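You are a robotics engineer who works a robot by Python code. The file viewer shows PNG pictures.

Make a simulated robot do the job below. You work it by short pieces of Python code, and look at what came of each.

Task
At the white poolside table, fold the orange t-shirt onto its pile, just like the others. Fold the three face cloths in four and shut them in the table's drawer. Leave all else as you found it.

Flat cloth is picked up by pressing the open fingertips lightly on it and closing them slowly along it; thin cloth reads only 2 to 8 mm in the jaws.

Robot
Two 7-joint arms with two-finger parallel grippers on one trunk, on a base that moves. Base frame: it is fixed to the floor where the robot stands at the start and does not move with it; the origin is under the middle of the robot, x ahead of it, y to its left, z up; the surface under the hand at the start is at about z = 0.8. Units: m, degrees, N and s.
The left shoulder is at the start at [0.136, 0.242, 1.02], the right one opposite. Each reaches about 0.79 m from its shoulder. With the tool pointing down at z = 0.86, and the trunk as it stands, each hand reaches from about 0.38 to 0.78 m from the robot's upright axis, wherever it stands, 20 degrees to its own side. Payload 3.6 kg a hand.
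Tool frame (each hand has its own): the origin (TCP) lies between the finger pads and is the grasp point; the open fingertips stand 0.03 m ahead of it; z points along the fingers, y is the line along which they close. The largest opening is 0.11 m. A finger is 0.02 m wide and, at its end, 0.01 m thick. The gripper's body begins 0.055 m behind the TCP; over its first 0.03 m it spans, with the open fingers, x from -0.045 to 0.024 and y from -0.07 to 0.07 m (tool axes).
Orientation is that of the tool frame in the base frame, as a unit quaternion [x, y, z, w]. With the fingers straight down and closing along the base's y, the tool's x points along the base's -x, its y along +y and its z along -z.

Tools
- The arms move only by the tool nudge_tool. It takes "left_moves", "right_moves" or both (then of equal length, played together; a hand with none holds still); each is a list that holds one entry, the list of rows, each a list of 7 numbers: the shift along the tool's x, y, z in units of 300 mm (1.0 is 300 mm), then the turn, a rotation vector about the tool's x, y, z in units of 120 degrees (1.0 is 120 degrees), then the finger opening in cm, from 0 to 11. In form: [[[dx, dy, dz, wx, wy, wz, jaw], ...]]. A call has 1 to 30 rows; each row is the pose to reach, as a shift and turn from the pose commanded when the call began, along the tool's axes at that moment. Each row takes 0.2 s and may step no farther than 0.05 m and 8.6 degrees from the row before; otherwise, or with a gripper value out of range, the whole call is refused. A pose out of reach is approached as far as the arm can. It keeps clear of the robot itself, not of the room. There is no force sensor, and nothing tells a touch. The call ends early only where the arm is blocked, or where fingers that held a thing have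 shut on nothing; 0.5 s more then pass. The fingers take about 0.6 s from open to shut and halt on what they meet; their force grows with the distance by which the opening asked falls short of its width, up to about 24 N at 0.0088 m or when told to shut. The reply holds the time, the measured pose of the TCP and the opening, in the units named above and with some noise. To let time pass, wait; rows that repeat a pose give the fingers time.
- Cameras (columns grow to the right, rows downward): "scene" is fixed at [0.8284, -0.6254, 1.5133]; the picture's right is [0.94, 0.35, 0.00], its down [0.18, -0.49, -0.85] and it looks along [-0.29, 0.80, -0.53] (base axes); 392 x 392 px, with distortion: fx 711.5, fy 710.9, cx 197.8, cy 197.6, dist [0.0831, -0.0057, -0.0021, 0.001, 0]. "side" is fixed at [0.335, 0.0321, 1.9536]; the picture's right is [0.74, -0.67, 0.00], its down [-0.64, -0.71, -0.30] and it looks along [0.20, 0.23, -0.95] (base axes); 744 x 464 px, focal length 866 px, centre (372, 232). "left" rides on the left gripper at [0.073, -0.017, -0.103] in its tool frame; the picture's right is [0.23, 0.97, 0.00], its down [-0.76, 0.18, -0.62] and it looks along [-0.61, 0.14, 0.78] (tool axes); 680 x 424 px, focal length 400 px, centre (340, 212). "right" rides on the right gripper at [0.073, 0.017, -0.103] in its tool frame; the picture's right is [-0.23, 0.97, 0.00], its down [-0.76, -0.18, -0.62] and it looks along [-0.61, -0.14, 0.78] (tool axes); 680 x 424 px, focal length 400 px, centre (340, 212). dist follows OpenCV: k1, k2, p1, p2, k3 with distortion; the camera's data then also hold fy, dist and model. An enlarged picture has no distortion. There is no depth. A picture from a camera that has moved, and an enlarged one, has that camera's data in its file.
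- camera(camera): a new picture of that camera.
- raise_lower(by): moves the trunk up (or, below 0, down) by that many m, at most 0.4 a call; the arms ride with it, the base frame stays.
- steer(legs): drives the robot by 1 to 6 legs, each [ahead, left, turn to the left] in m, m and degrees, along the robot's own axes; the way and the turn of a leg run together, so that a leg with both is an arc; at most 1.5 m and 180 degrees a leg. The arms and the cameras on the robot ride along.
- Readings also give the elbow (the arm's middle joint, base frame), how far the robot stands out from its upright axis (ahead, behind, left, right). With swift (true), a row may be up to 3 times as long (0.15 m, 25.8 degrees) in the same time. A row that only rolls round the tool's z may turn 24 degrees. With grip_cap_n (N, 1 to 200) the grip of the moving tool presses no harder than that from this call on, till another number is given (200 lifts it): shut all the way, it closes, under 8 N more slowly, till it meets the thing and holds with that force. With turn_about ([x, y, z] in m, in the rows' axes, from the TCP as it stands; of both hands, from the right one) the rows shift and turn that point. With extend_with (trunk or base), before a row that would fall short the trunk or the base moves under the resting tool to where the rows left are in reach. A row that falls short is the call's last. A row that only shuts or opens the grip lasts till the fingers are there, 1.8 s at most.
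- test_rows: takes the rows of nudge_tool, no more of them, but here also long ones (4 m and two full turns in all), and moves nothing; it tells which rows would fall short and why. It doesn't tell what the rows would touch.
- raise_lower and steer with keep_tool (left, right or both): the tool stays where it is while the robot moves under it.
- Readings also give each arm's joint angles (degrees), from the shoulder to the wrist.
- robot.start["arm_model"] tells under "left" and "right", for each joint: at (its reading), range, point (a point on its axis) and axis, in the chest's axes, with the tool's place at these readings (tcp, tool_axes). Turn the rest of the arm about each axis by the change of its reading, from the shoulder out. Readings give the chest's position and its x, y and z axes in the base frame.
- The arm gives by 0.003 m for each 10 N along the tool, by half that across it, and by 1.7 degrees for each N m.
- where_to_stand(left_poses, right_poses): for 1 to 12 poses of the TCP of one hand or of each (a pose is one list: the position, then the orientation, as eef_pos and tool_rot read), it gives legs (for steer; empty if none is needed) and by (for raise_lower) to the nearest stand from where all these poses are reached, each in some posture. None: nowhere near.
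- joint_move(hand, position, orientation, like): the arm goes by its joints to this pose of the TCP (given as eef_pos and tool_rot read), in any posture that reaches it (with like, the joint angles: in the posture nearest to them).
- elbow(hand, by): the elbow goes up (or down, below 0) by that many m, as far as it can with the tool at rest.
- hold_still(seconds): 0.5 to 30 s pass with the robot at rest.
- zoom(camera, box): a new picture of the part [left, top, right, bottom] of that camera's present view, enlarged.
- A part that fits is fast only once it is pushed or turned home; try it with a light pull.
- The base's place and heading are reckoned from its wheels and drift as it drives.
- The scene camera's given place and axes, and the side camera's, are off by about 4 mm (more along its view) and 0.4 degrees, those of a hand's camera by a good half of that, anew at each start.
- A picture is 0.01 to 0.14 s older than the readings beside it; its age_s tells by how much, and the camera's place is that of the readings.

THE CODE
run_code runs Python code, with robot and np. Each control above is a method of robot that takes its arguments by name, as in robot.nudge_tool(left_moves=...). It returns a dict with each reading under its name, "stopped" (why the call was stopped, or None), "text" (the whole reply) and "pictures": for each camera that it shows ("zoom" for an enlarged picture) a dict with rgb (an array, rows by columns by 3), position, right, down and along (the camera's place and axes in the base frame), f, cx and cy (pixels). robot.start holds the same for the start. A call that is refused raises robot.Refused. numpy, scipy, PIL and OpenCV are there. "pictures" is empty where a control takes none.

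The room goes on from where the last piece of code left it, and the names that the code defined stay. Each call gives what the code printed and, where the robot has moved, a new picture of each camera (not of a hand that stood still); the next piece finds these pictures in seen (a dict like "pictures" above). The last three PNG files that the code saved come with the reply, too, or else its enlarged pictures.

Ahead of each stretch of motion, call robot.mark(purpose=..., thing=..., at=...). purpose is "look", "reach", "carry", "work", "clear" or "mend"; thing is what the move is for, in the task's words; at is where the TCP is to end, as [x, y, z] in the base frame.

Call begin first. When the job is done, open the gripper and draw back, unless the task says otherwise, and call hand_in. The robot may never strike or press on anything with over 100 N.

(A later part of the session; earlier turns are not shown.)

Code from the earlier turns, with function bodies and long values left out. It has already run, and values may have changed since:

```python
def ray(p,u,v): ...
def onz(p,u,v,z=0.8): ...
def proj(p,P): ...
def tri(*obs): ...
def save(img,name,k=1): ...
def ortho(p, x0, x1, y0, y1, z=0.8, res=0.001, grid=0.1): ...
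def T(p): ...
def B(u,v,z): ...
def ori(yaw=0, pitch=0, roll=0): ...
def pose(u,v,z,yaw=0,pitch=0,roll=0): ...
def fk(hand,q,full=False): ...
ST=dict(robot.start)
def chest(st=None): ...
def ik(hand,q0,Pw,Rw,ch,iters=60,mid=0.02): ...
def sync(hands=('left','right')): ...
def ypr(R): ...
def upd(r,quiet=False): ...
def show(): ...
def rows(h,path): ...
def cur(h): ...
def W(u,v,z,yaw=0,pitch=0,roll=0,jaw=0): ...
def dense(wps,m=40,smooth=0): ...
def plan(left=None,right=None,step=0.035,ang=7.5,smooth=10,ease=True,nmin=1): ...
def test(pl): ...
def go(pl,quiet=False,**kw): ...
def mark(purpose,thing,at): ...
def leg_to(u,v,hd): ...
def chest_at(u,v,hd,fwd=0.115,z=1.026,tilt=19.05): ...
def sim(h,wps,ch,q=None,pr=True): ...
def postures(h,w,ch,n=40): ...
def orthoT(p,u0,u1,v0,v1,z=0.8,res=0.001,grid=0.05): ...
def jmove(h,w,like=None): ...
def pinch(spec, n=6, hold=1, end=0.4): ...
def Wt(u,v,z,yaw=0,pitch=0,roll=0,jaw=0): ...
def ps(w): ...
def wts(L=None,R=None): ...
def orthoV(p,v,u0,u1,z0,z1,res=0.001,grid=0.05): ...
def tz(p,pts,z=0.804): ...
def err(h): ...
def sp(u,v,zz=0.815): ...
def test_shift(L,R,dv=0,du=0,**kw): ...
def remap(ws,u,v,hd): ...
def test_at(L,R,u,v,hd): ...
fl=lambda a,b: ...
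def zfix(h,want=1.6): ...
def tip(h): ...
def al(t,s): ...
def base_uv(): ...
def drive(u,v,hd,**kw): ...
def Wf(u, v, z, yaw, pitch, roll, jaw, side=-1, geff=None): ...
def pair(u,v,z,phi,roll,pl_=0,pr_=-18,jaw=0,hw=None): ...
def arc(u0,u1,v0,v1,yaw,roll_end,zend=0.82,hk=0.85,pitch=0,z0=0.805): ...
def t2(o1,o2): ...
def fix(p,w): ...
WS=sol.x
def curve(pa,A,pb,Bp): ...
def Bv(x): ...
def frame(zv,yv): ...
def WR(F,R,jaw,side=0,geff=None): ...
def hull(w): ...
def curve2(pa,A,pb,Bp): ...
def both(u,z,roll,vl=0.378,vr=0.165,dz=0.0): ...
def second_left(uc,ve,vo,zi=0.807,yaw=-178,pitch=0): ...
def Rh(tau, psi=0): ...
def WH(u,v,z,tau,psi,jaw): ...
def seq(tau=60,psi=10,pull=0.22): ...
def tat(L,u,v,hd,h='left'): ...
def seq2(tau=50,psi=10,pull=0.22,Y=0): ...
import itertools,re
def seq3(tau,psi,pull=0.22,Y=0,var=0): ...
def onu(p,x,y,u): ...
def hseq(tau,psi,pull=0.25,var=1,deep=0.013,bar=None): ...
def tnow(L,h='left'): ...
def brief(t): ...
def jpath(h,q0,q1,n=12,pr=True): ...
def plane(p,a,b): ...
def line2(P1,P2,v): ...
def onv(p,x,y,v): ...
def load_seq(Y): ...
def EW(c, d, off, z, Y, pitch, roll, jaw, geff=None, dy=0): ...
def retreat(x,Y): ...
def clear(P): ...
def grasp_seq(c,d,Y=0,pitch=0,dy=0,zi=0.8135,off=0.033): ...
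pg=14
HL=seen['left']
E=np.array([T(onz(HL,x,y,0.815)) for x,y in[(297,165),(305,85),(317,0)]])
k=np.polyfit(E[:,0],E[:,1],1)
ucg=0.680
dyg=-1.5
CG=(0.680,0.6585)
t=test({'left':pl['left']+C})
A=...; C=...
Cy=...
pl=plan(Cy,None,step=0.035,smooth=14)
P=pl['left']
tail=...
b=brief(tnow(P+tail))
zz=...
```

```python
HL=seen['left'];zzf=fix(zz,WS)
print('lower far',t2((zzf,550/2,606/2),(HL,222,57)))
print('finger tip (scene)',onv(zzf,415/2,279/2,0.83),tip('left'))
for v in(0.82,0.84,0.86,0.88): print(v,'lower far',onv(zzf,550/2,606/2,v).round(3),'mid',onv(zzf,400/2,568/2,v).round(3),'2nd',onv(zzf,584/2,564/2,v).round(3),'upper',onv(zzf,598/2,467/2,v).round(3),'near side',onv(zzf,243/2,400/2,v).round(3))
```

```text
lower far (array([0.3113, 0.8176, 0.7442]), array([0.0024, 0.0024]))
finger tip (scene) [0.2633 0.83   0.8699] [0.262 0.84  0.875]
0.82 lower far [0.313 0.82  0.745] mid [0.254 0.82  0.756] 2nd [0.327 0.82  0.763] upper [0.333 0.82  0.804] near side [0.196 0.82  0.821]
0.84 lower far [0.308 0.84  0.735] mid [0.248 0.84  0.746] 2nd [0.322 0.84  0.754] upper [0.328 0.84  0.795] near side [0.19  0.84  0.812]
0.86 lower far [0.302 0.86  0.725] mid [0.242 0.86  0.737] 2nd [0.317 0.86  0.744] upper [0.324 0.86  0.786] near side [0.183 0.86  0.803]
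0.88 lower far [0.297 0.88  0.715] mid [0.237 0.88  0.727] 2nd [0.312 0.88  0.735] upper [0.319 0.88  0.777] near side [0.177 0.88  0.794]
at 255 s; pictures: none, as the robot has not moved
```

```python
ug=0.264
Ld=[Wt(ug,0.852,0.835,0,11,-25,0),Wt(ug,0.850,0.803,0,11,-28,0),Wt(ug,0.815,0.783,0,10,-29,0),Wt(ug,0.775,0.76,0,9,-28,0),Wt(ug+0.001,0.742,0.728,0,8,-25,0),Wt(ug+0.002,0.718,0.692,0,7,-21,0)]
pl=plan(Ld,None,step=0.02,smooth=12);P=pl['left']
for w in P[-4:]:
    H=hull(w);print(H[:,1].min().round(3),H[:,0].min().round(3),H[:,0].max().round(3),H[12:,2].min().round(3))
b=brief(tnow(P));print(len(P),b,brief(tnow(P+[Wt(ug,0.72,0.81,0,4,-5,4)]+load_seq(0)['pink'][:2])))
if b=='ok':
    go(pl);print(T(np.array(ST['left_elbow'])))
    zz=robot.zoom(camera='scene',box=[90,70,200,180])['pictures']['zoom'];save(zz['rgb'],'a.png',2)
```

```text
0.631 0.149 0.303 0.799
0.622 0.15 0.303 0.787
0.614 0.152 0.304 0.774
0.611 0.152 0.304 0.768
14 ok ok
left uvz [0.263  0.7081 0.7194] ypr [  0.    7.1 -21.2] gap 0.0101 err [ 0.4  0.8 -0.4] q [116.1, 97.1, -125.4, 130.5, 72.3, -87.0, 57.2]
right uvz [ 0.4694 -0.1079  0.9799] ypr [-85.8  -0.1   0.2] gap 0.0457 err [-0.2  0.4  0.5] q [140.1, 83.0, -91.3, 127.6, -124.3, 143.7, -87.9]
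base uv [0.0022 0.153 ] hd 14.3 chest [0.1162 0.1792 1.0297] t 258.5
[-0.016   0.7172  1.0049]
at 258 s; pictures: scene, left, side, a.png
```

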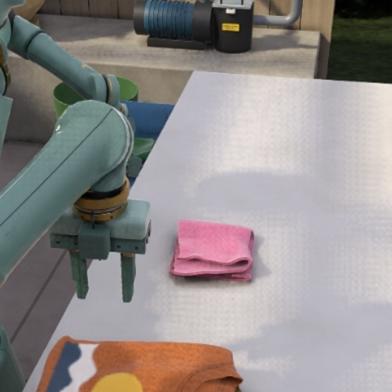

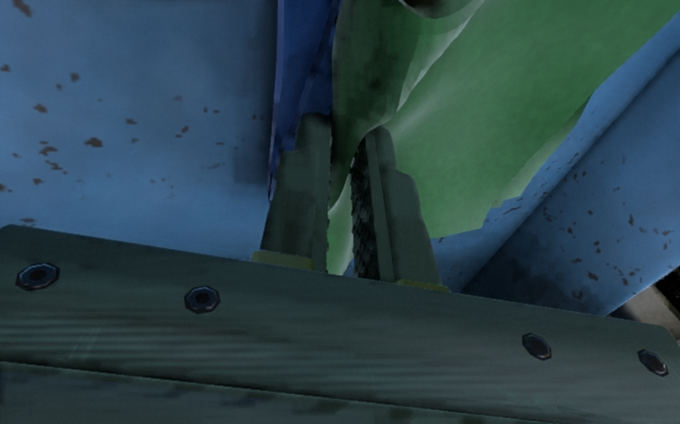

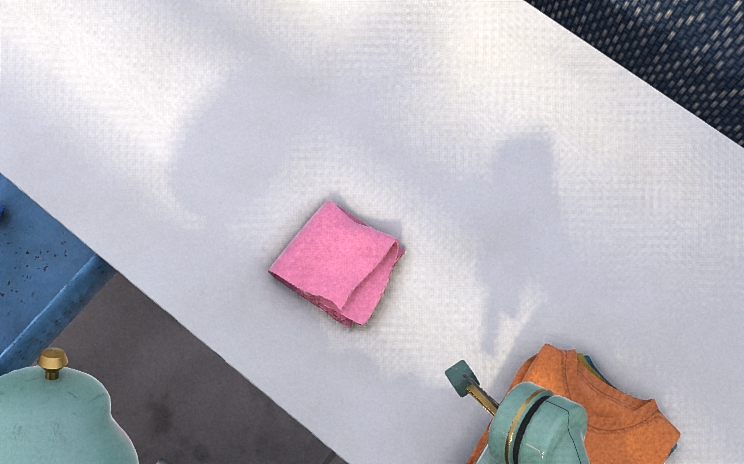

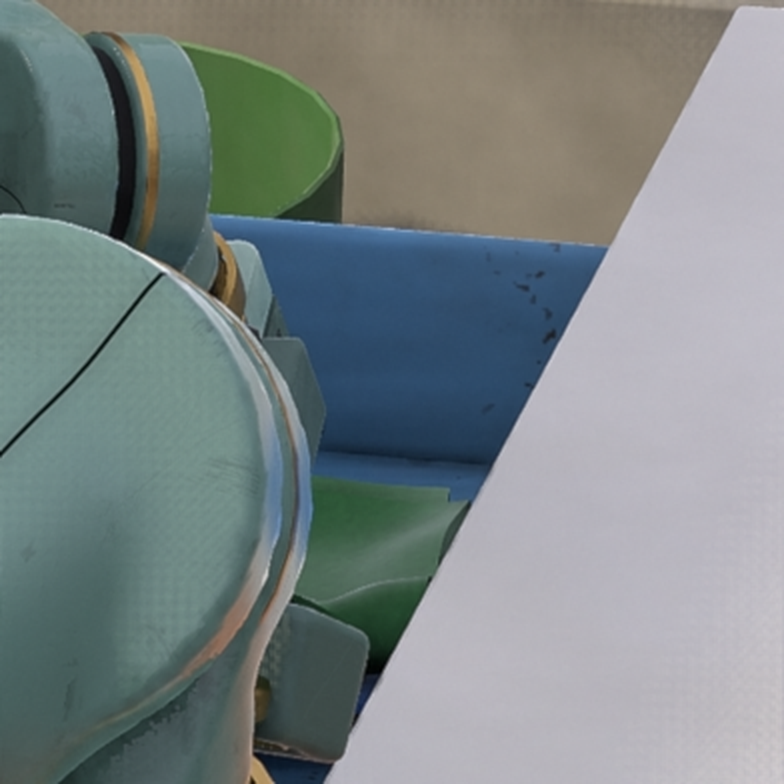

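```python
u2=ug+0.002
Rl=[Wf(u2,0.722,0.697,0,7,-15,3.0,1),Wf(u2,0.716,0.701,0,6,-8,4.4,1),Wf(u2,0.708,0.725,0,4,-3,4.4,1),Wt(0.25,0.70,0.81,0,0,3,4.4)]
pl=plan(Rl,None,step=0.026,smooth=8);P=pl['left']
b=brief(tnow(P+load_seq(0)['pink'][:2]));print(len(P),b)
if b=='ok':
    mark('clear','green face cloth',Rl[-1][0]);go(pl)
    p=robot.camera(camera='left')['pictures']['left'];DG=p
    save(orthoT(p,0.12,0.42,0.5,0.98,0.69,0.0005,0.05),'a.png',1)
    zz=robot.zoom(camera='scene',box=[110,100,180,170])['pictures']['zoom'];save(zz['rgb'],'b.png',2)
```

```text
8 ok
left uvz [0.2506 0.7019 0.8399] ypr [-0.2  0.3  2.9] gap 0.0439 err [ 0.6  0.3 -0.1] q [118.8, 102.6, -97.1, 122.2, 129.8, -113.6, 42.8]
right uvz [ 0.4694 -0.1079  0.9798] ypr [-85.8  -0.1   0.2] gap 0.0457 err [-0.2  0.4  0.4] q [140.1, 83.0, -91.3, 127.6, -124.3, 143.7, -87.9]
base uv [0.0022 0.153 ] hd 14.3 chest [0.1163 0.1793 1.0297] t 260.5
at 260 s; pictures: scene, left, side, a.png, b.png
```

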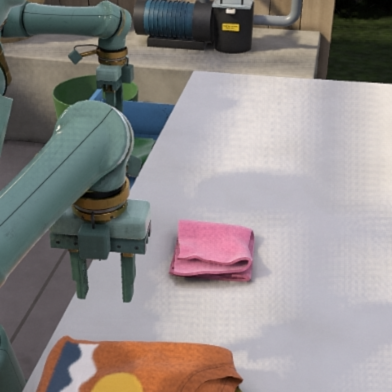

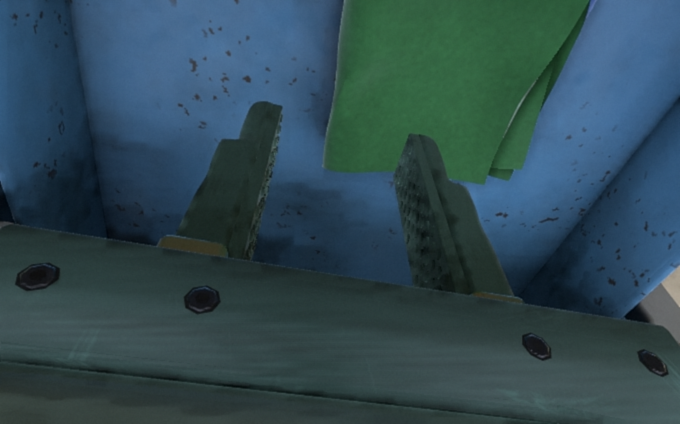

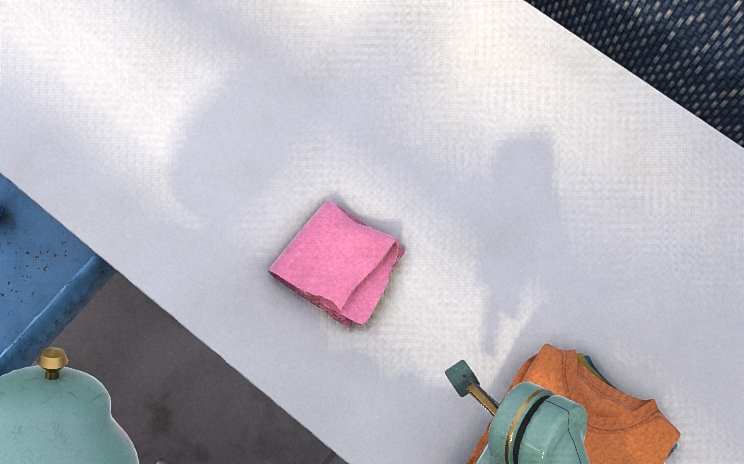

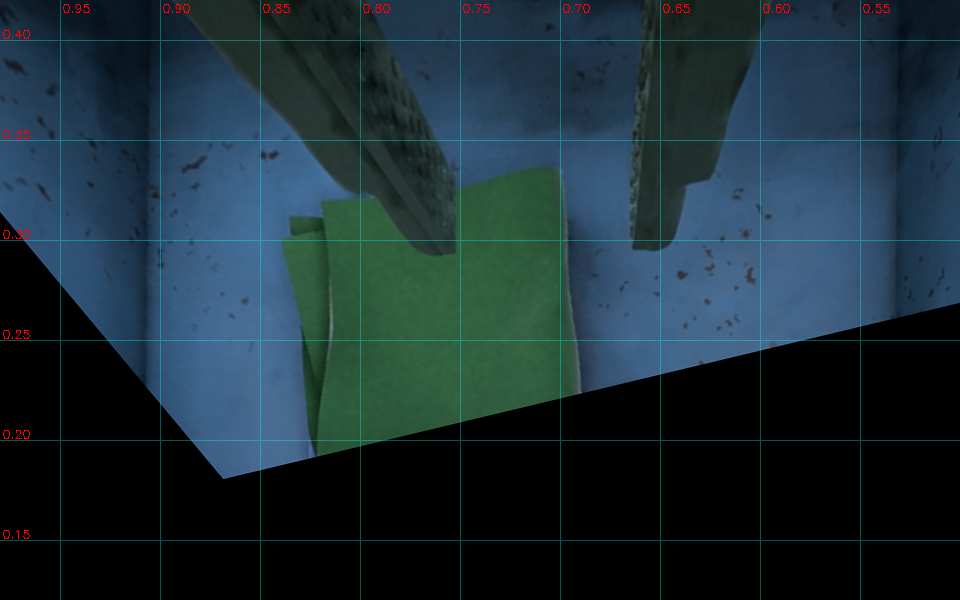

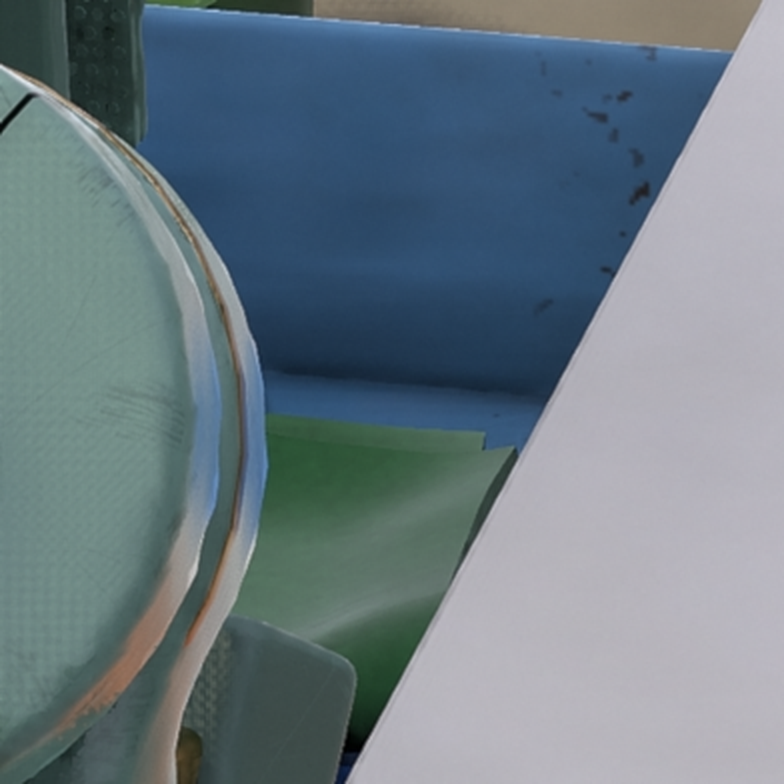

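```python
CP=(0.561,0.272)
A,C=grasp_seq(CP,1,0,0,dy=0,off=0.032)
Ap=[Wt(0.33,0.655,0.865,0,0,5,4.4),Wt(0.50,0.45,0.885,0,0,8,4.4),EW(CP,1,0.028,0.865,0,0,9,4.4)]
pl=plan(Ap,None,step=0.045,smooth=14);P=pl['left'];print(clear(P))
tail=[Wt(0.56,0.24,0.87,0,0,20,0),Wt(0.54,0.29,0.935,0,0,20,0),Wt(0.44,0.53,0.94,0,0,20,0),Wt(0.29,0.60,0.92,0,0,20,0),Wt(0.262,0.585,0.83,0,0,20,0),Wt(0.262,0.535,0.775,0,0,22,0),Wt(0.262,0.60,0.74,0,0,27,0),Wt(0.262,0.655,0.668,0,0,20,0)]
b=brief(tnow(P+A[1:]+C[-1:]+tail));print(len(P),b)
if brief(tnow(P+A[1:]+C[-1:]+tail[:3]))=='ok':
    mark('reach','pink face cloth',C[-1][0]);go(pl)
```

```text
[0.091 0.07  0.061 0.063 0.068 0.071 0.074 0.075 0.076 0.073 0.069 0.063
 0.058 0.056]
14 20 joint 5 at its end  0.009
left uvz [0.5612 0.2709 0.8913] ypr [-0.2  0.1  8.9] gap 0.0439 err [0.2 0.5 0.1] q [118.0, 9.5, -92.8, 78.0, 135.3, -100.3, 84.5]
right uvz [ 0.4696 -0.1079  0.9798] ypr [-85.8  -0.1   0.2] gap 0.0457 err [-0.   0.4  0.4] q [140.2, 83.0, -91.3, 127.6, -124.3, 143.8, -88.0]
base uv [0.0022 0.153 ] hd 14.3 chest [0.1165 0.1792 1.0295] t 263.7
at 264 s; pictures: scene, left, side
```

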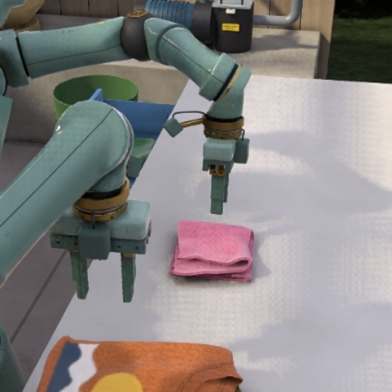

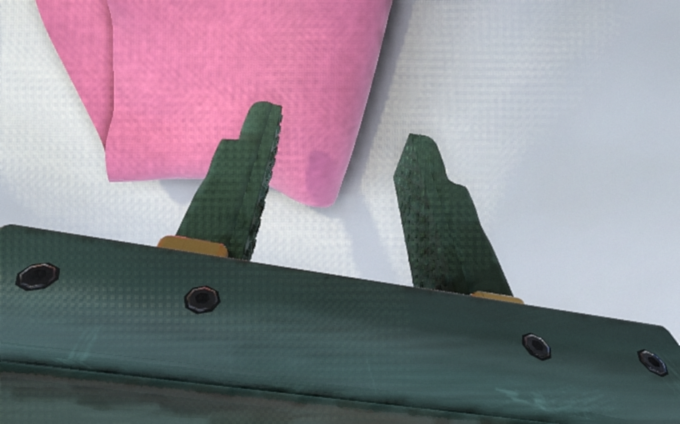

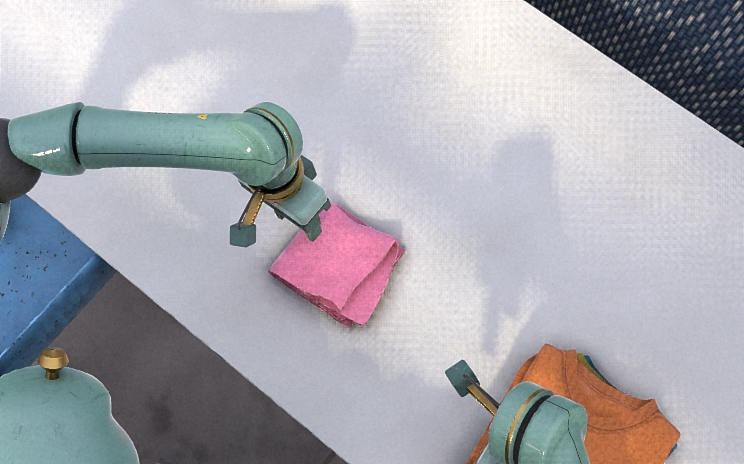

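```python
HL=seen['left']
E=np.array([T(onz(HL,x,y,0.815)) for x,y in[(337,198),(365,100),(392,0)]]);print(E.round(4))
k=np.polyfit(E[:,0],E[:,1],1);dyp=float(np.degrees(np.arctan(k[0])));CP=(0.561,float(np.polyval(k,0.561)));print(CP,dyp)
A,C=grasp_seq(CP,1,0,0,dy=dyp,off=0.032)
pl=plan(A,None,step=0.022);t=test({'left':pl['left']+C})
if 'short' not in t['text'] and abs(CP[1]-0.272)<0.012 and abs(dyp)<7:
    go(pl,True);e=err('left');print('err',e)
    save(robot.camera(camera='left')['pictures']['left']['rgb'],'a.png',1)
    zi=0.8135+float(np.clip((e-0.9)/1000,-0.0015,0.002));print(zi)
    A,C=grasp_seq(CP,1,0,0,dy=dyp,zi=zi,off=0.032)
    go({'left':C+[C[-1]]})
    zz=robot.zoom(camera='scene',box=[155,190,275,300])['pictures']['zoom'];save(zz['rgb'],'b.png',2)
```

```text
[[0.617  0.2695 0.815 ]
 [0.5588 0.2697 0.815 ]
 [0.516  0.2692 0.815 ]]
(0.561, 0.2694499324913494) 0.11368081443519835
n 10 every row is in reach
err 1.148982394854059
0.813748982394854
left uvz [0.561  0.2564 0.8421] ypr [ 0.2  0.2 20.5] gap 0.0101 err [-0.   1.   3.1] q [107.5, 13.2, -88.7, 80.9, 126.8, -88.4, 77.7]
right uvz [ 0.469  -0.1082  0.9799] ypr [-85.8  -0.1   0.2] gap 0.0457 err [-0.6  0.2  0.5] q [140.1, 83.0, -91.3, 127.6, -124.3, 143.8, -87.9]
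base uv [0.0022 0.153 ] hd 14.3 chest [0.116  0.1791 1.0296] t 266.5
at 267 s; pictures: scene, left, side, a.png, b.png
```

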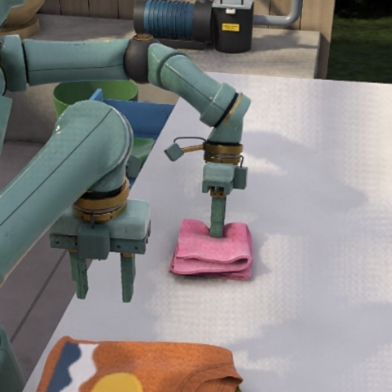

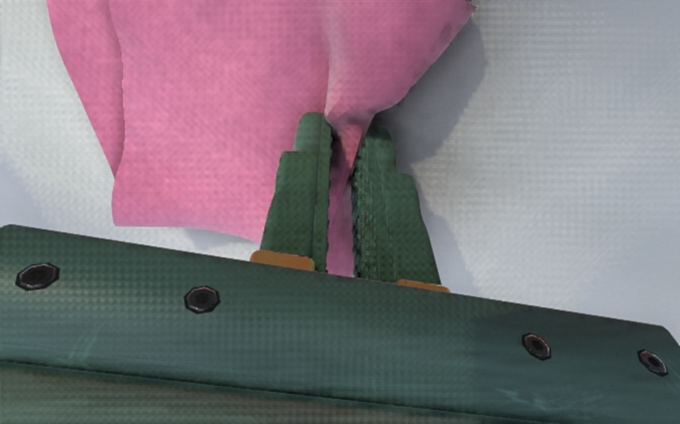

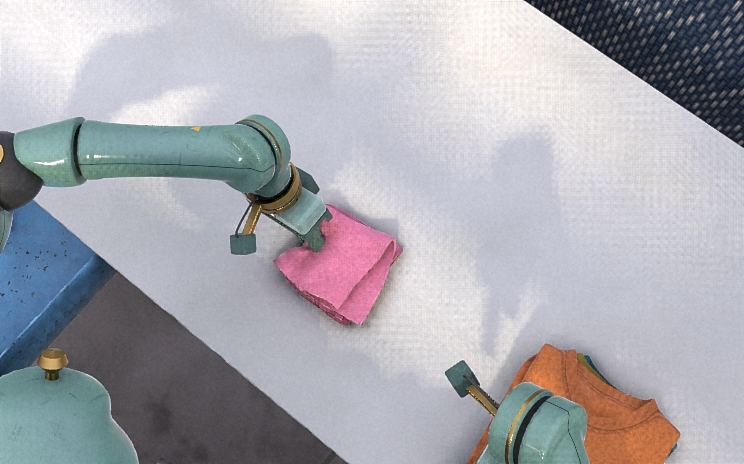

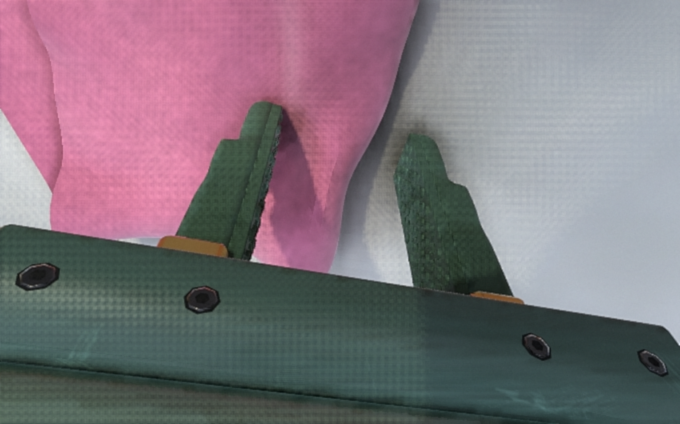

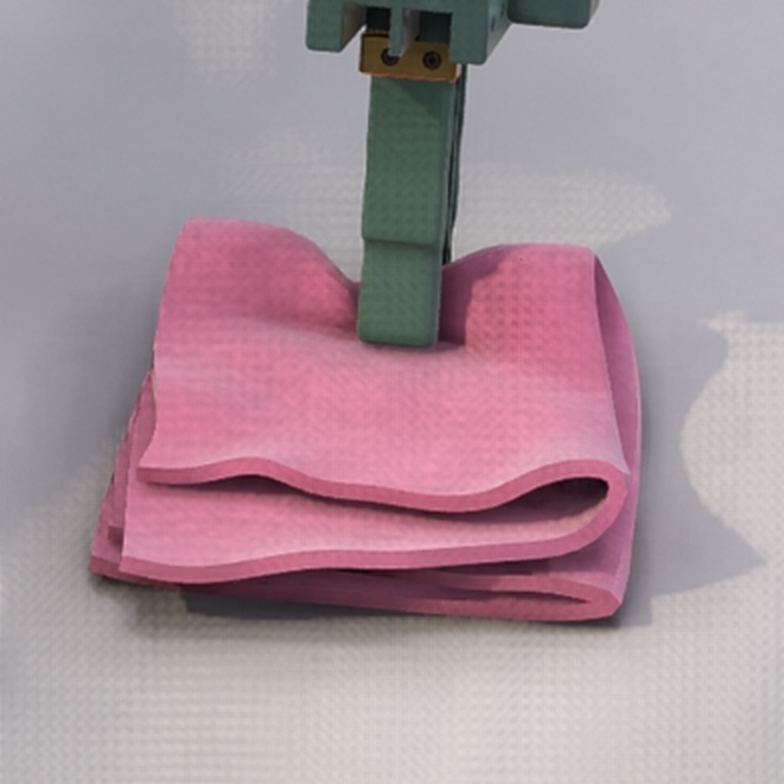

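```python
Lf=[Wt(0.56,0.236,0.87,0,0,20,0),Wt(0.548,0.255,0.93,0,0,17,0),Wt(0.53,0.31,0.94,0,0,15,0)]
pl=plan(Lf,None,step=0.032,smooth=12);P=pl['left']
for r1,p1_ in((12,0),(15,3),(8,0),(12,5)):
    tail=[Wt(0.45,0.52,0.94,0,p1_,r1,0),Wt(0.30,0.60,0.925,0,p1_,r1+3,0),Wt(0.262,0.59,0.86,0,p1_/2,20,0),Wt(0.262,0.575,0.815,0,0,21,0),Wt(0.262,0.535,0.78,0,0,24,0),Wt(0.262,0.60,0.74,0,0,27,0),Wt(0.262,0.655,0.668,0,0,20,0)]
    print(r1,p1_,brief(tnow(P+tail)))
if brief(tnow(P))=='ok':
    mark('carry','pink face cloth',tail[-1][0]);go(pl)
    zz=robot.zoom(camera='scene',box=[140,120,280,260])['pictures']['zoom'];save(zz['rgb'],'b.png',2)
```

```text
12 0 ok
15 3 ok
8 0 ok
12 5 ok
left uvz [0.5297 0.319  0.9692] ypr [-0.   0.1 15.3] gap 0.009 err [-0.3  1.2  0.2] q [123.9, 21.9, -87.6, 87.2, 145.8, -104.5, 85.5]
right uvz [ 0.4695 -0.1082  0.9798] ypr [-85.8  -0.1   0.2] gap 0.0457 err [-0.1  0.1  0.4] q [140.2, 83.0, -91.3, 127.6, -124.3, 143.8, -88.0]
base uv [0.0022 0.153 ] hd 14.3 chest [0.1166 0.1791 1.0295] t 268.4
at 268 s; pictures: scene, left, side, b.png
```

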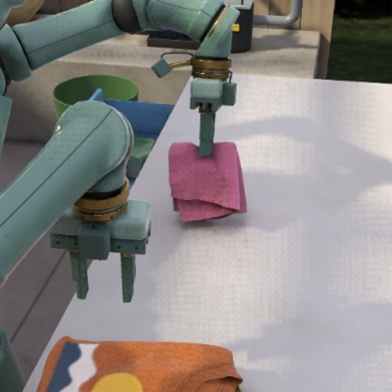

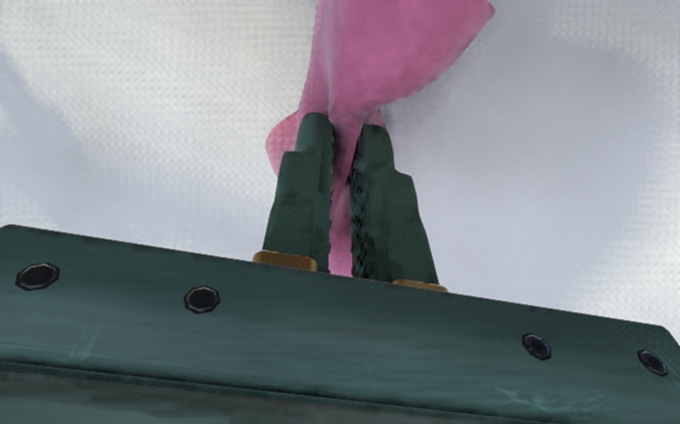

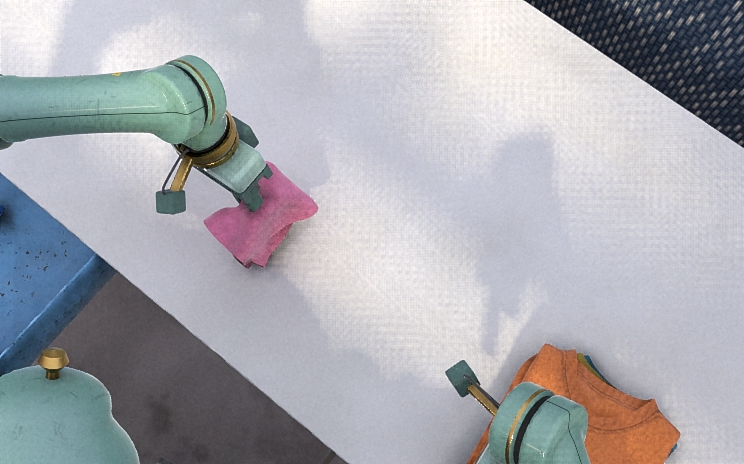

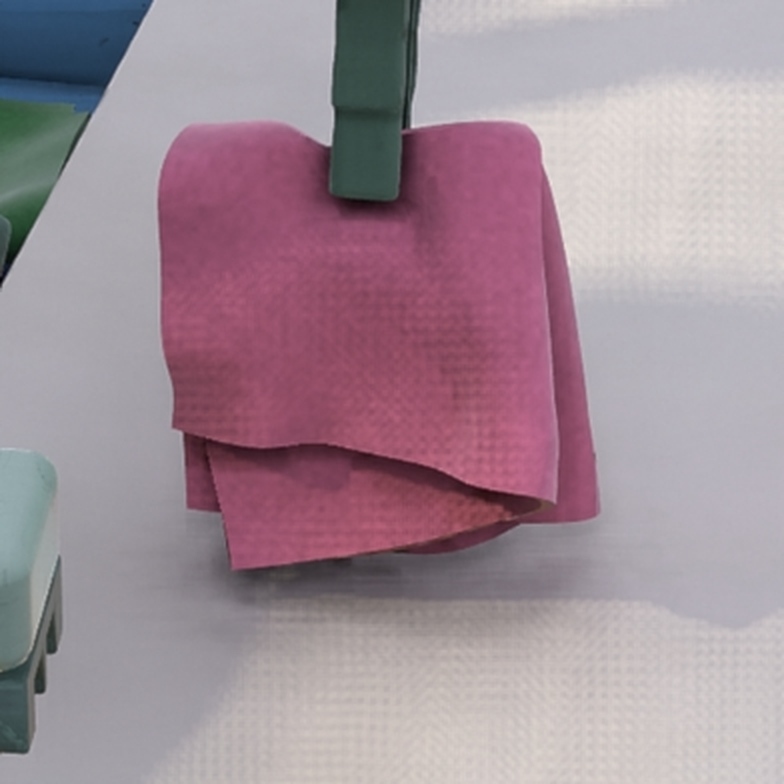

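```python
zzf=fix(zz,WS)
zs4=robot.zoom(camera='side',box=[170,140,350,290])['pictures']['zoom'];save(zs4['rgb'],'a.png',1.3)
zz2=robot.zoom(camera='scene',box=[140,120,280,260])['pictures']['zoom'];save(zz2['rgb'],'b.png',2)
print(np.abs(zz2['rgb'].astype(float)-zz['rgb']).mean())
for v in(0.28,0.30,0.32):
    print(v,[ (n,onv(zzf,x/2,y/2,v).round(3).tolist()) for n,(x,y) in dict(inner=(233,569),top=(174,428),low=(187,508),topfar=(556,503),lowfar=(598,516),lowmid=(440,553)).items()])
```

```text
3.192738702623907
0.28 [('inner', [0.494, 0.28, 0.82]), ('top', [0.476, 0.28, 0.87]), ('low', [0.479, 0.28, 0.841]), ('topfar', [0.596, 0.28, 0.856]), ('lowfar', [0.609, 0.28, 0.853]), ('lowmid', [0.56, 0.28, 0.833])]
0.3 [('inner', [0.489, 0.3, 0.806]), ('top', [0.471, 0.3, 0.858]), ('low', [0.475, 0.3, 0.828]), ('topfar', [0.593, 0.3, 0.843]), ('lowfar', [0.607, 0.3, 0.84]), ('lowmid', [0.557, 0.3, 0.82])]
0.32 [('inner', [0.485, 0.32, 0.793]), ('top', [0.467, 0.32, 0.845]), ('low', [0.47, 0.32, 0.815]), ('topfar', [0.591, 0.32, 0.83]), ('lowfar', [0.605, 0.32, 0.827]), ('lowmid', [0.554, 0.32, 0.807])]
at 269 s; pictures: a.png, b.png
```

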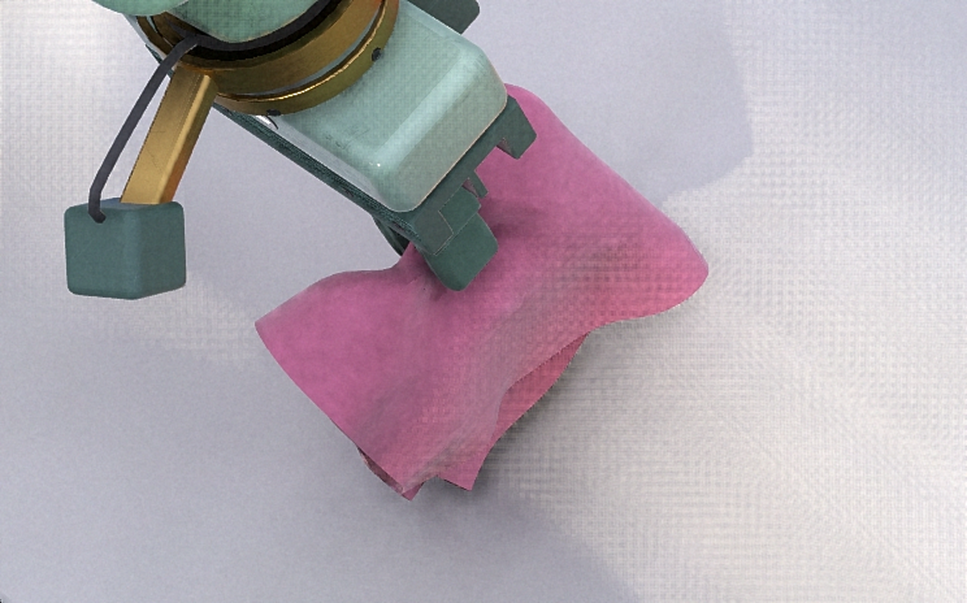

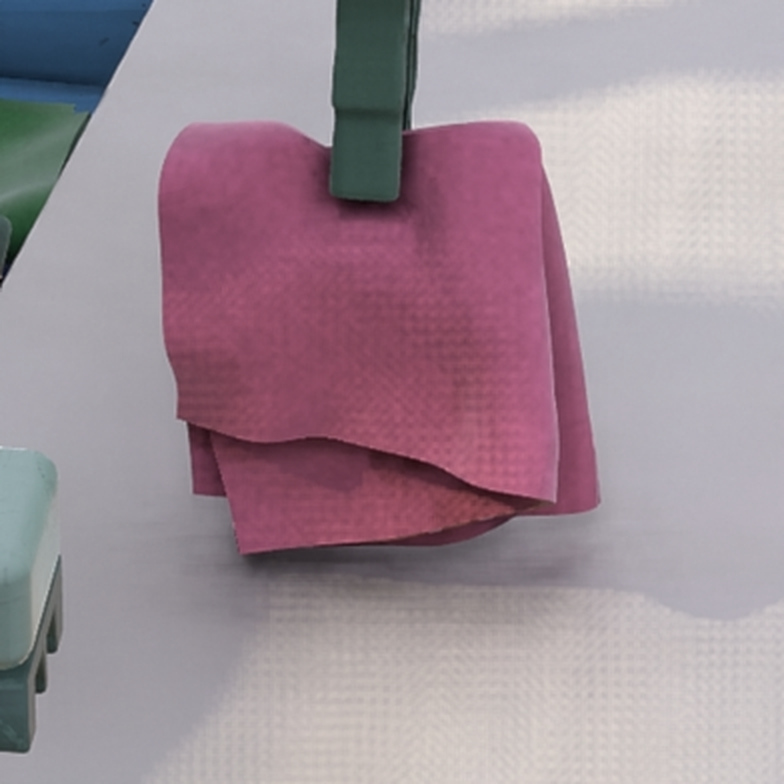

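```python
zs4=robot.zoom(camera='side',box=[170,140,350,290])['pictures']['zoom'];save(zs4['rgb'],'a.png',1.3)
zz2=robot.zoom(camera='scene',box=[140,120,280,260])['pictures']['zoom'];save(zz2['rgb'],'b.png',2)
z2f=fix(zz2,WS)
print('tip',t2((z2f,364/2,199/2),(zs4,458/1.3,285/1.3)),tip('left'))
print('top near',t2((z2f,178/2,418/2),(zs4,410/1.3,499/1.3)))
print('inner',t2((z2f,241/2,553/2),(zs4,471/1.3,489/1.3)))
print('top far',t2((z2f,553/2,502/2),(zs4,706/1.3,275/1.3)))
print('fold near',t2((z2f,185/2,127/2),(zs4,257/1.3,324/1.3)))
```

```text
tip (array([0.5241, 0.315 , 0.9349]), array([0.0055, 0.0055])) [0.53 0.31 0.94]
top near (array([0.4694, 0.3026, 0.8589]), array([0.0026, 0.0026]))
inner (array([0.49  , 0.3027, 0.8104]), array([0.0016, 0.0016]))
top far (array([0.5914, 0.2782, 0.8555]), array([0.0039, 0.0039]))
fold near (array([0.4678, 0.3502, 0.9396]), array([0.0021, 0.0021]))
at 269 s; pictures: a.png, b.png
```

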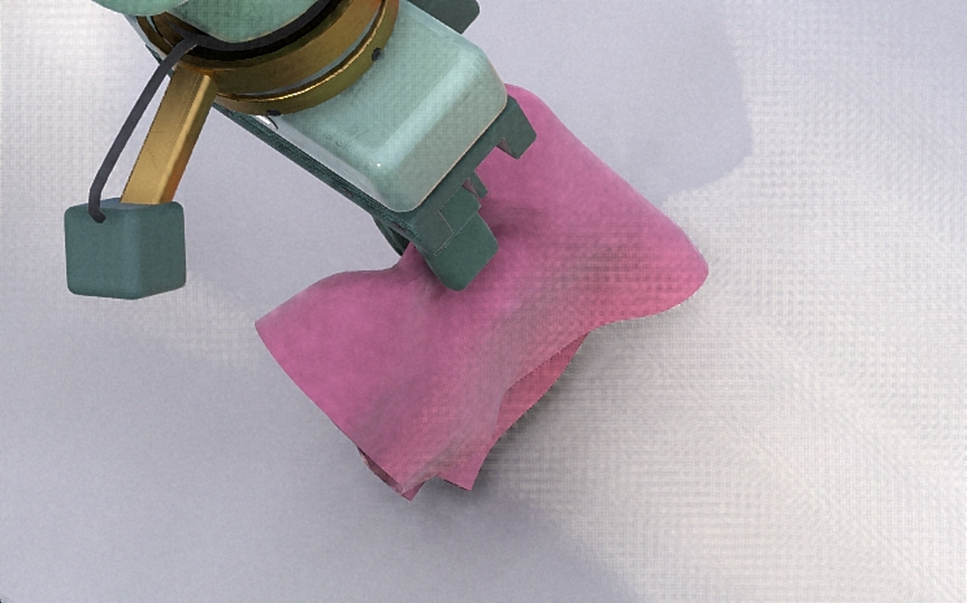

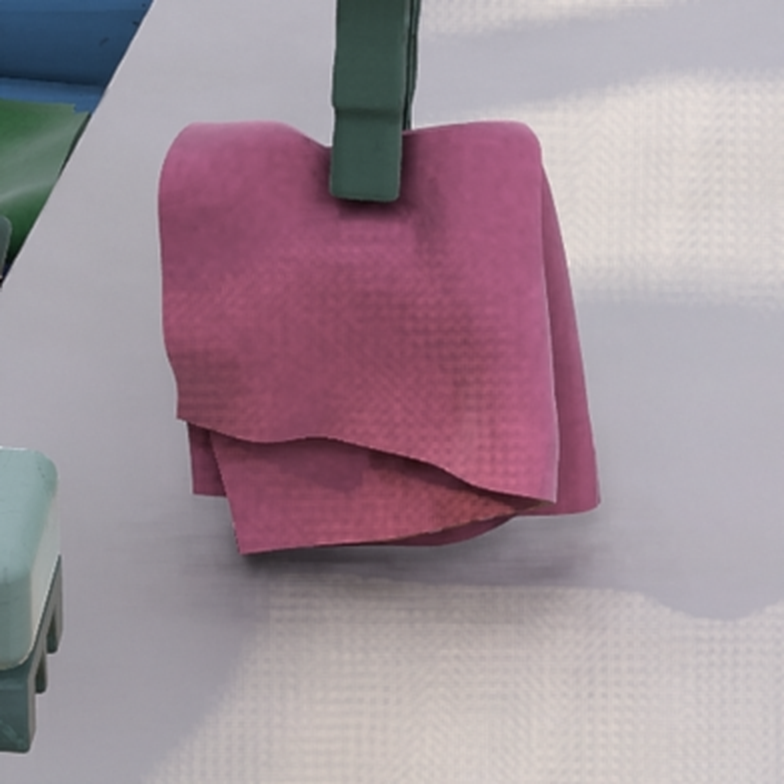

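```python
Cy=[Wt(0.45,0.52,0.945,0,0,12,0),Wt(0.30,0.595,0.94,0,0,14,0),Wt(0.262,0.595,0.905,0,0,17,0),Wt(0.262,0.585,0.845,0,0,21,0)]
pl=plan(Cy,None,step=0.03,smooth=12);P=pl['left']
print([ (T(w[0]+w[1].apply([0,0,0.03]))[[0,2]].round(3).tolist()) for w in P[-9:]])
tail=[Wt(0.262,0.565,0.812,0,0,22,0),Wt(0.262,0.535,0.785,0,0,24,0),Wt(0.262,0.536,0.765,0,0,25,0),Wt(0.262,0.575,0.75,0,0,27,0),Wt(0.262,0.61,0.727,0,0,26,0),Wt(0.262,0.648,0.668,0,0,20,0)]
b=brief(tnow(P+tail));print(len(P),b)
if b=='ok':
    go(pl);print(T(np.array(ST['left_elbow'])))
    zs5=robot.zoom(camera='side',box=[0,190,200,380])['pictures']['zoom'];save(zs5['rgb'],'b.png',1.2)
```

```text
[[0.397, 0.943], [0.371, 0.942], [0.345, 0.941], [0.319, 0.939], [0.292, 0.932], [0.271, 0.913], [0.262, 0.886], [0.262, 0.858], [0.262, 0.845]]
18 15 joint 1, 5 at its end  0.029
at 269 s; pictures: scene, side
```

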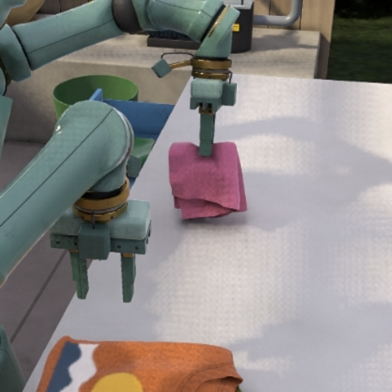

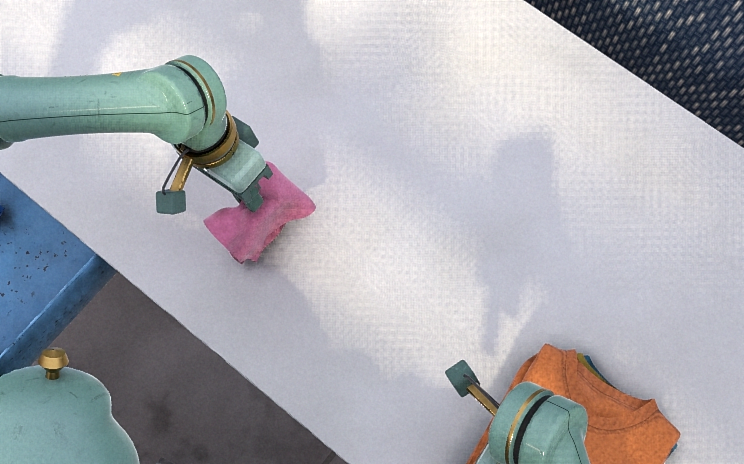

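```python
def pcarry(r1,p1_,vv):
    Cy=[Wt(0.45,0.52,0.942,0,p1_/2,r1,0),Wt(0.305,vv,0.933,0,p1_,r1,0),Wt(0.264,vv,0.895,0,p1_,r1+3,0),Wt(0.262,0.59,0.84,0,p1_/3,19,0)]
    return plan(Cy,None,step=0.032,smooth=12)
tail=[Wt(0.262,0.565,0.812,0,0,21,0),Wt(0.262,0.535,0.785,0,0,23,0),Wt(0.262,0.536,0.765,0,0,25,0),Wt(0.262,0.575,0.75,0,0,27,0),Wt(0.262,0.61,0.727,0,0,26,0),Wt(0.262,0.648,0.668,0,0,20,0)]
for r1,p1_,vv in itertools.product((12,7),(0,4,8),(0.60,0.62)):
    P=pcarry(r1,p1_,vv)['left'];print(r1,p1_,vv,len(P),brief(tnow(P+tail)))
```

```text
12 0 0.6 17 ok
12 0 0.62 17 ok
12 4 0.6 17 ok
12 4 0.62 17 ok
12 8 0.6 17 ok
12 8 0.62 17 ok
7 0 0.6 17 ok
7 0 0.62 17 ok
7 4 0.6 17 ok
7 4 0.62 17 ok
7 8 0.6 17 ok
7 8 0.62 17 ok
at 269 s; pictures: scene, side
```

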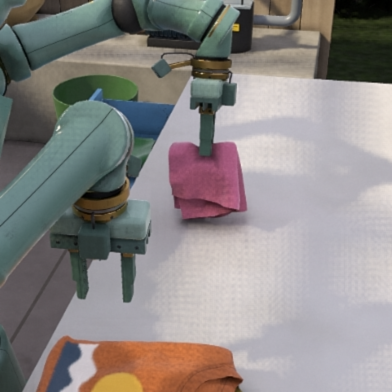

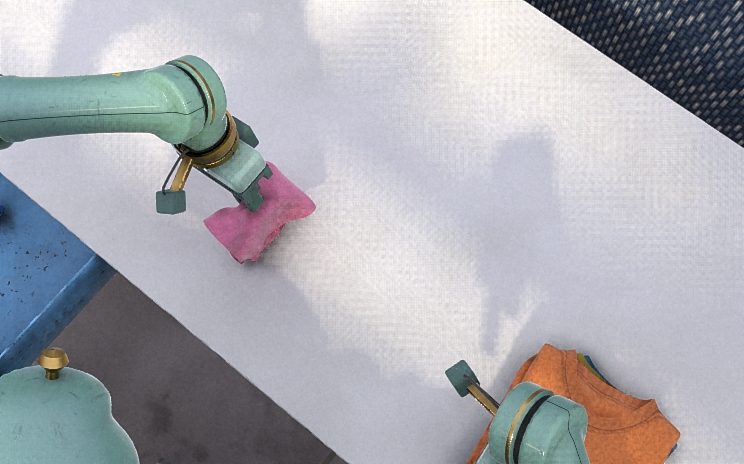

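```python
pl=pcarry(11,2,0.605);P=pl['left']
b=brief(tnow(P+tail));print(len(P),b)
if b=='ok':
    go(pl);print(T(np.array(ST['left_elbow'])))
    zs5=robot.zoom(camera='side',box=[0,190,200,380])['pictures']['zoom'];save(zs5['rgb'],'b.png',1.2)
```

```text
17 ok
left uvz [0.2614 0.6002 0.8683] ypr [-0.1  0.9 19. ] gap 0.009 err [-0.2  0.4 -0.1] q [123.4, 99.8, -96.6, 130.4, 146.8, -110.7, 53.5]
right uvz [ 0.4692 -0.1081  0.9802] ypr [-85.8  -0.1   0.2] gap 0.0457 err [-0.4  0.3  0.8] q [141.1, 82.9, -90.9, 127.5, -124.7, 145.2, -88.8]
base uv [0.0022 0.153 ] hd 14.3 chest [0.118  0.1797 1.0254] t 272.8
[-0.0235  0.7154  1.01  ]
at 273 s; pictures: scene, left, side, b.png
```

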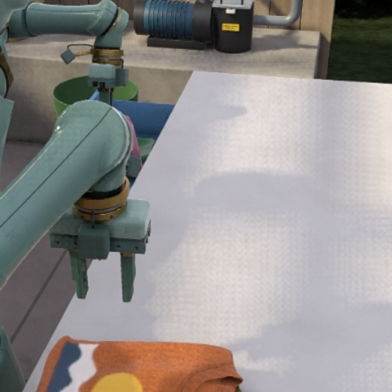

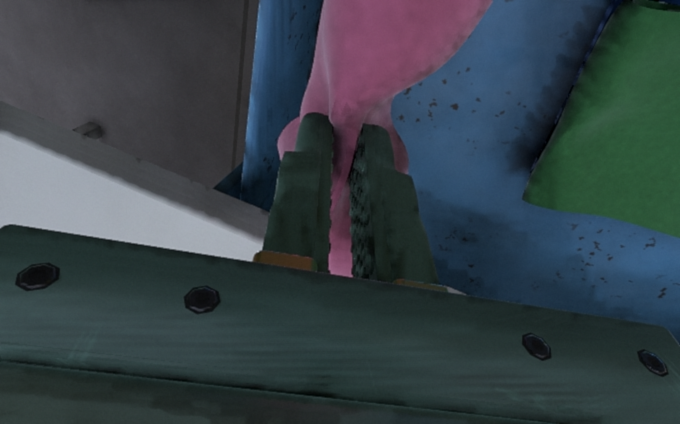

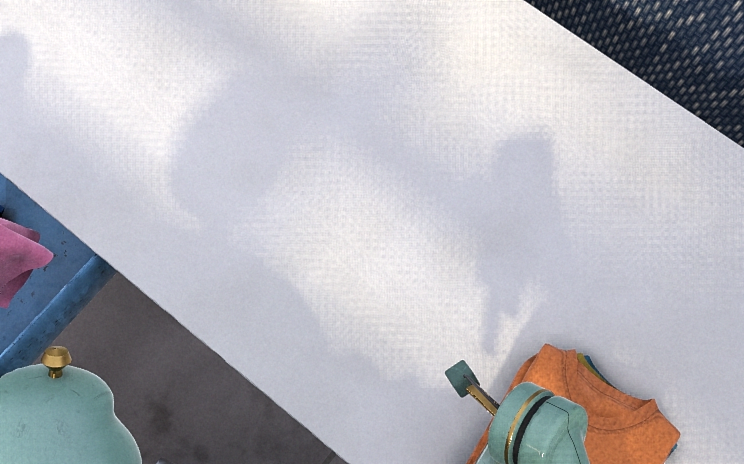

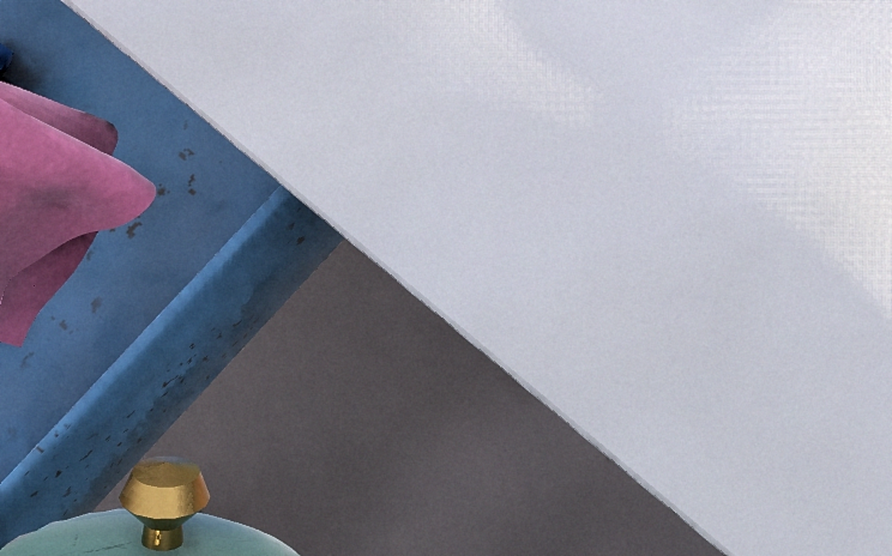

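```python
up=0.262
Ld=[Wt(up,0.572,0.812,0,0,21,0),Wt(up,0.540,0.787,0,0,24,0),Wt(up,0.540,0.767,0,0,26,0),Wt(up,0.577,0.750,0,0,28,0),Wt(up,0.611,0.727,0,0,27,0),Wt(up,0.637,0.697,0,0,24,0),Wt(up,0.650,0.668,0,0,20,0)]
pl=plan(Ld,None,step=0.018,smooth=7);P=pl['left']
print([ (T(w[0]+w[1].apply([0,0,0.03]))[[1,2]].round(3).tolist()) for w in P])
H=hull(P[-1]);print('body low',H[4:12][:,2].min().round(3),'camera',H[12:,0].min().round(3),H[12:,2].min().round(3))
b=brief(tnow(P));print(len(P),b)
if b=='ok':
    go(pl);print(T(np.array(ST['left_elbow'])))
    zs5=robot.zoom(camera='side',box=[0,190,200,380])['pictures']['zoom'];save(zs5['rgb'],'b.png',1.2)
```

```text
[[0.585, 0.832], [0.575, 0.817], [0.563, 0.805], [0.549, 0.794], [0.54, 0.781], [0.544, 0.765], [0.559, 0.758], [0.575, 0.751], [0.589, 0.742], [0.604, 0.732], [0.617, 0.72], [0.629, 0.707], [0.639, 0.692], [0.647, 0.675], [0.65, 0.668]]
body low 0.726 camera 0.167 0.758
15 ok
left uvz [0.2629 0.6608 0.6956] ypr [-0.2  0.2 20.4] gap 0.0086 err [ 0.9  0.6 -0.6] q [106.1, 93.6, -115.2, 111.0, 123.0, -74.8, 16.0]
right uvz [ 0.4693 -0.1081  0.9799] ypr [-85.8  -0.1   0.2] gap 0.0457 err [-0.3  0.2  0.5] q [141.0, 82.9, -91.0, 127.5, -124.7, 145.1, -88.8]
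base uv [0.0022 0.153 ] hd 14.3 chest [0.1181 0.1797 1.0254] t 277.2
[0.0043 0.723  1.0059]
at 277 s; pictures: scene, left, side, b.png
```

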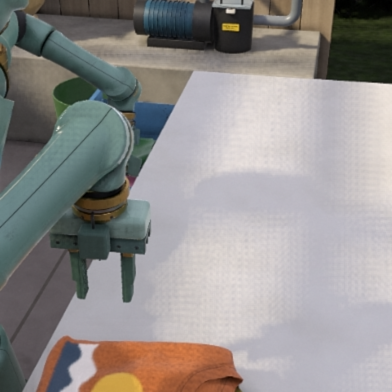

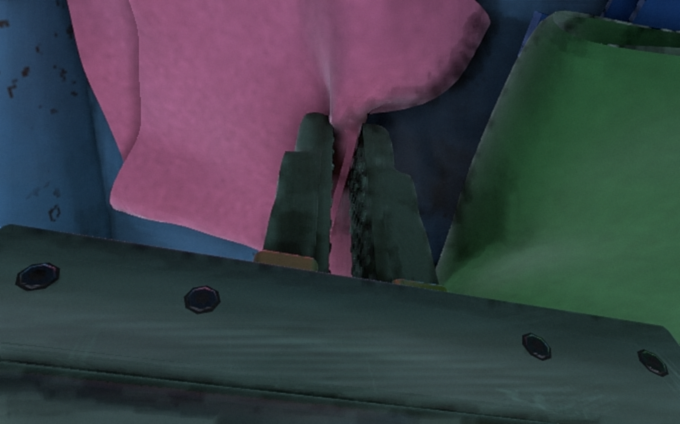

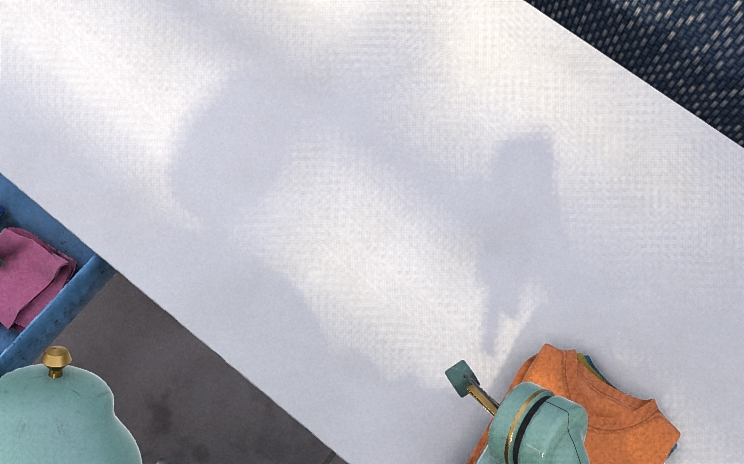

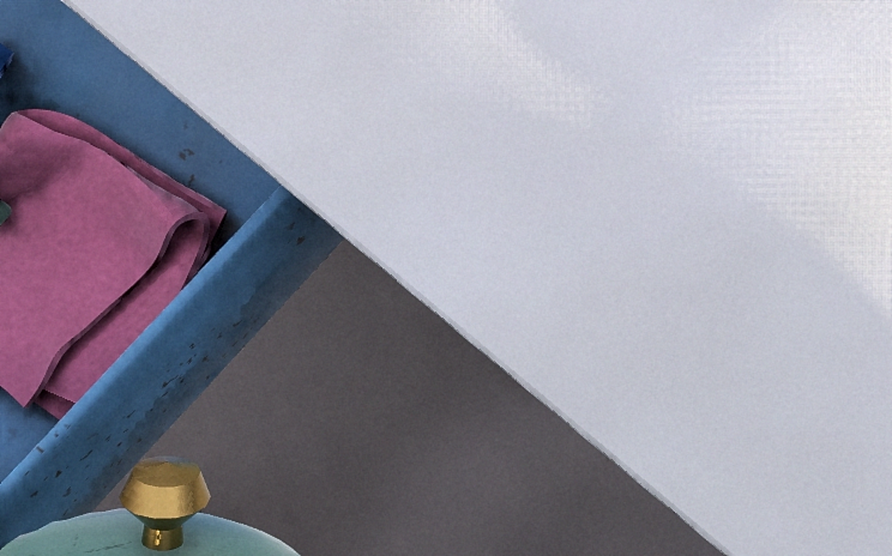

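```python
DP0=seen['left']
Rl=[Wf(up,0.644,0.671,0,0,15,2.6,-1),Wf(up,0.643,0.677,0,0,9,3.4,-1),Wf(up,0.643,0.715,0,0,6,3.4,-1),Wt(0.235,0.635,0.79,0,-2,6,3.4),Wt(0.185,0.635,0.83,0,-4,6,3.0)]
pl=plan(Rl,None,step=0.03,smooth=8);P=pl['left']
print(clear(P))
b=brief(tnow(P));print(len(P),b)
if b=='ok':
    mark('clear','pink face cloth',Rl[-1][0]);go(pl)
    p=robot.camera(camera='left')['pictures']['left'];DP=p
    save(orthoT(p,0.12,0.42,0.48,0.9,0.668,0.0005,0.05),'a.png',1)
    save(orthoT(DP0,0.12,0.42,0.48,0.9,0.668,0.0005,0.05),'c.png',1)
    zs5=robot.zoom(camera='side',box=[0,190,200,380])['pictures']['zoom'];save(zs5['rgb'],'b.png',1.2)
```

```text
[0.012 0.015 0.041 0.065 0.08  0.074 0.064 0.062 0.065]
9 ok
left uvz [0.187  0.6388 0.8594] ypr [ 0.1 -3.5  5.8] gap 0.0295 err [-0.   0.7 -0.4] q [110.5, 112.7, -84.1, 138.0, 142.4, -120.3, 53.2]
right uvz [ 0.4694 -0.108   0.9798] ypr [-85.8  -0.1   0.2] gap 0.0457 err [-0.2  0.3  0.4] q [141.0, 82.9, -91.0, 127.5, -124.7, 145.1, -88.7]
base uv [0.0022 0.153 ] hd 14.3 chest [0.1181 0.1797 1.0255] t 279.5
at 279 s; pictures: scene, left, side, a.png, c.png, b.png
```

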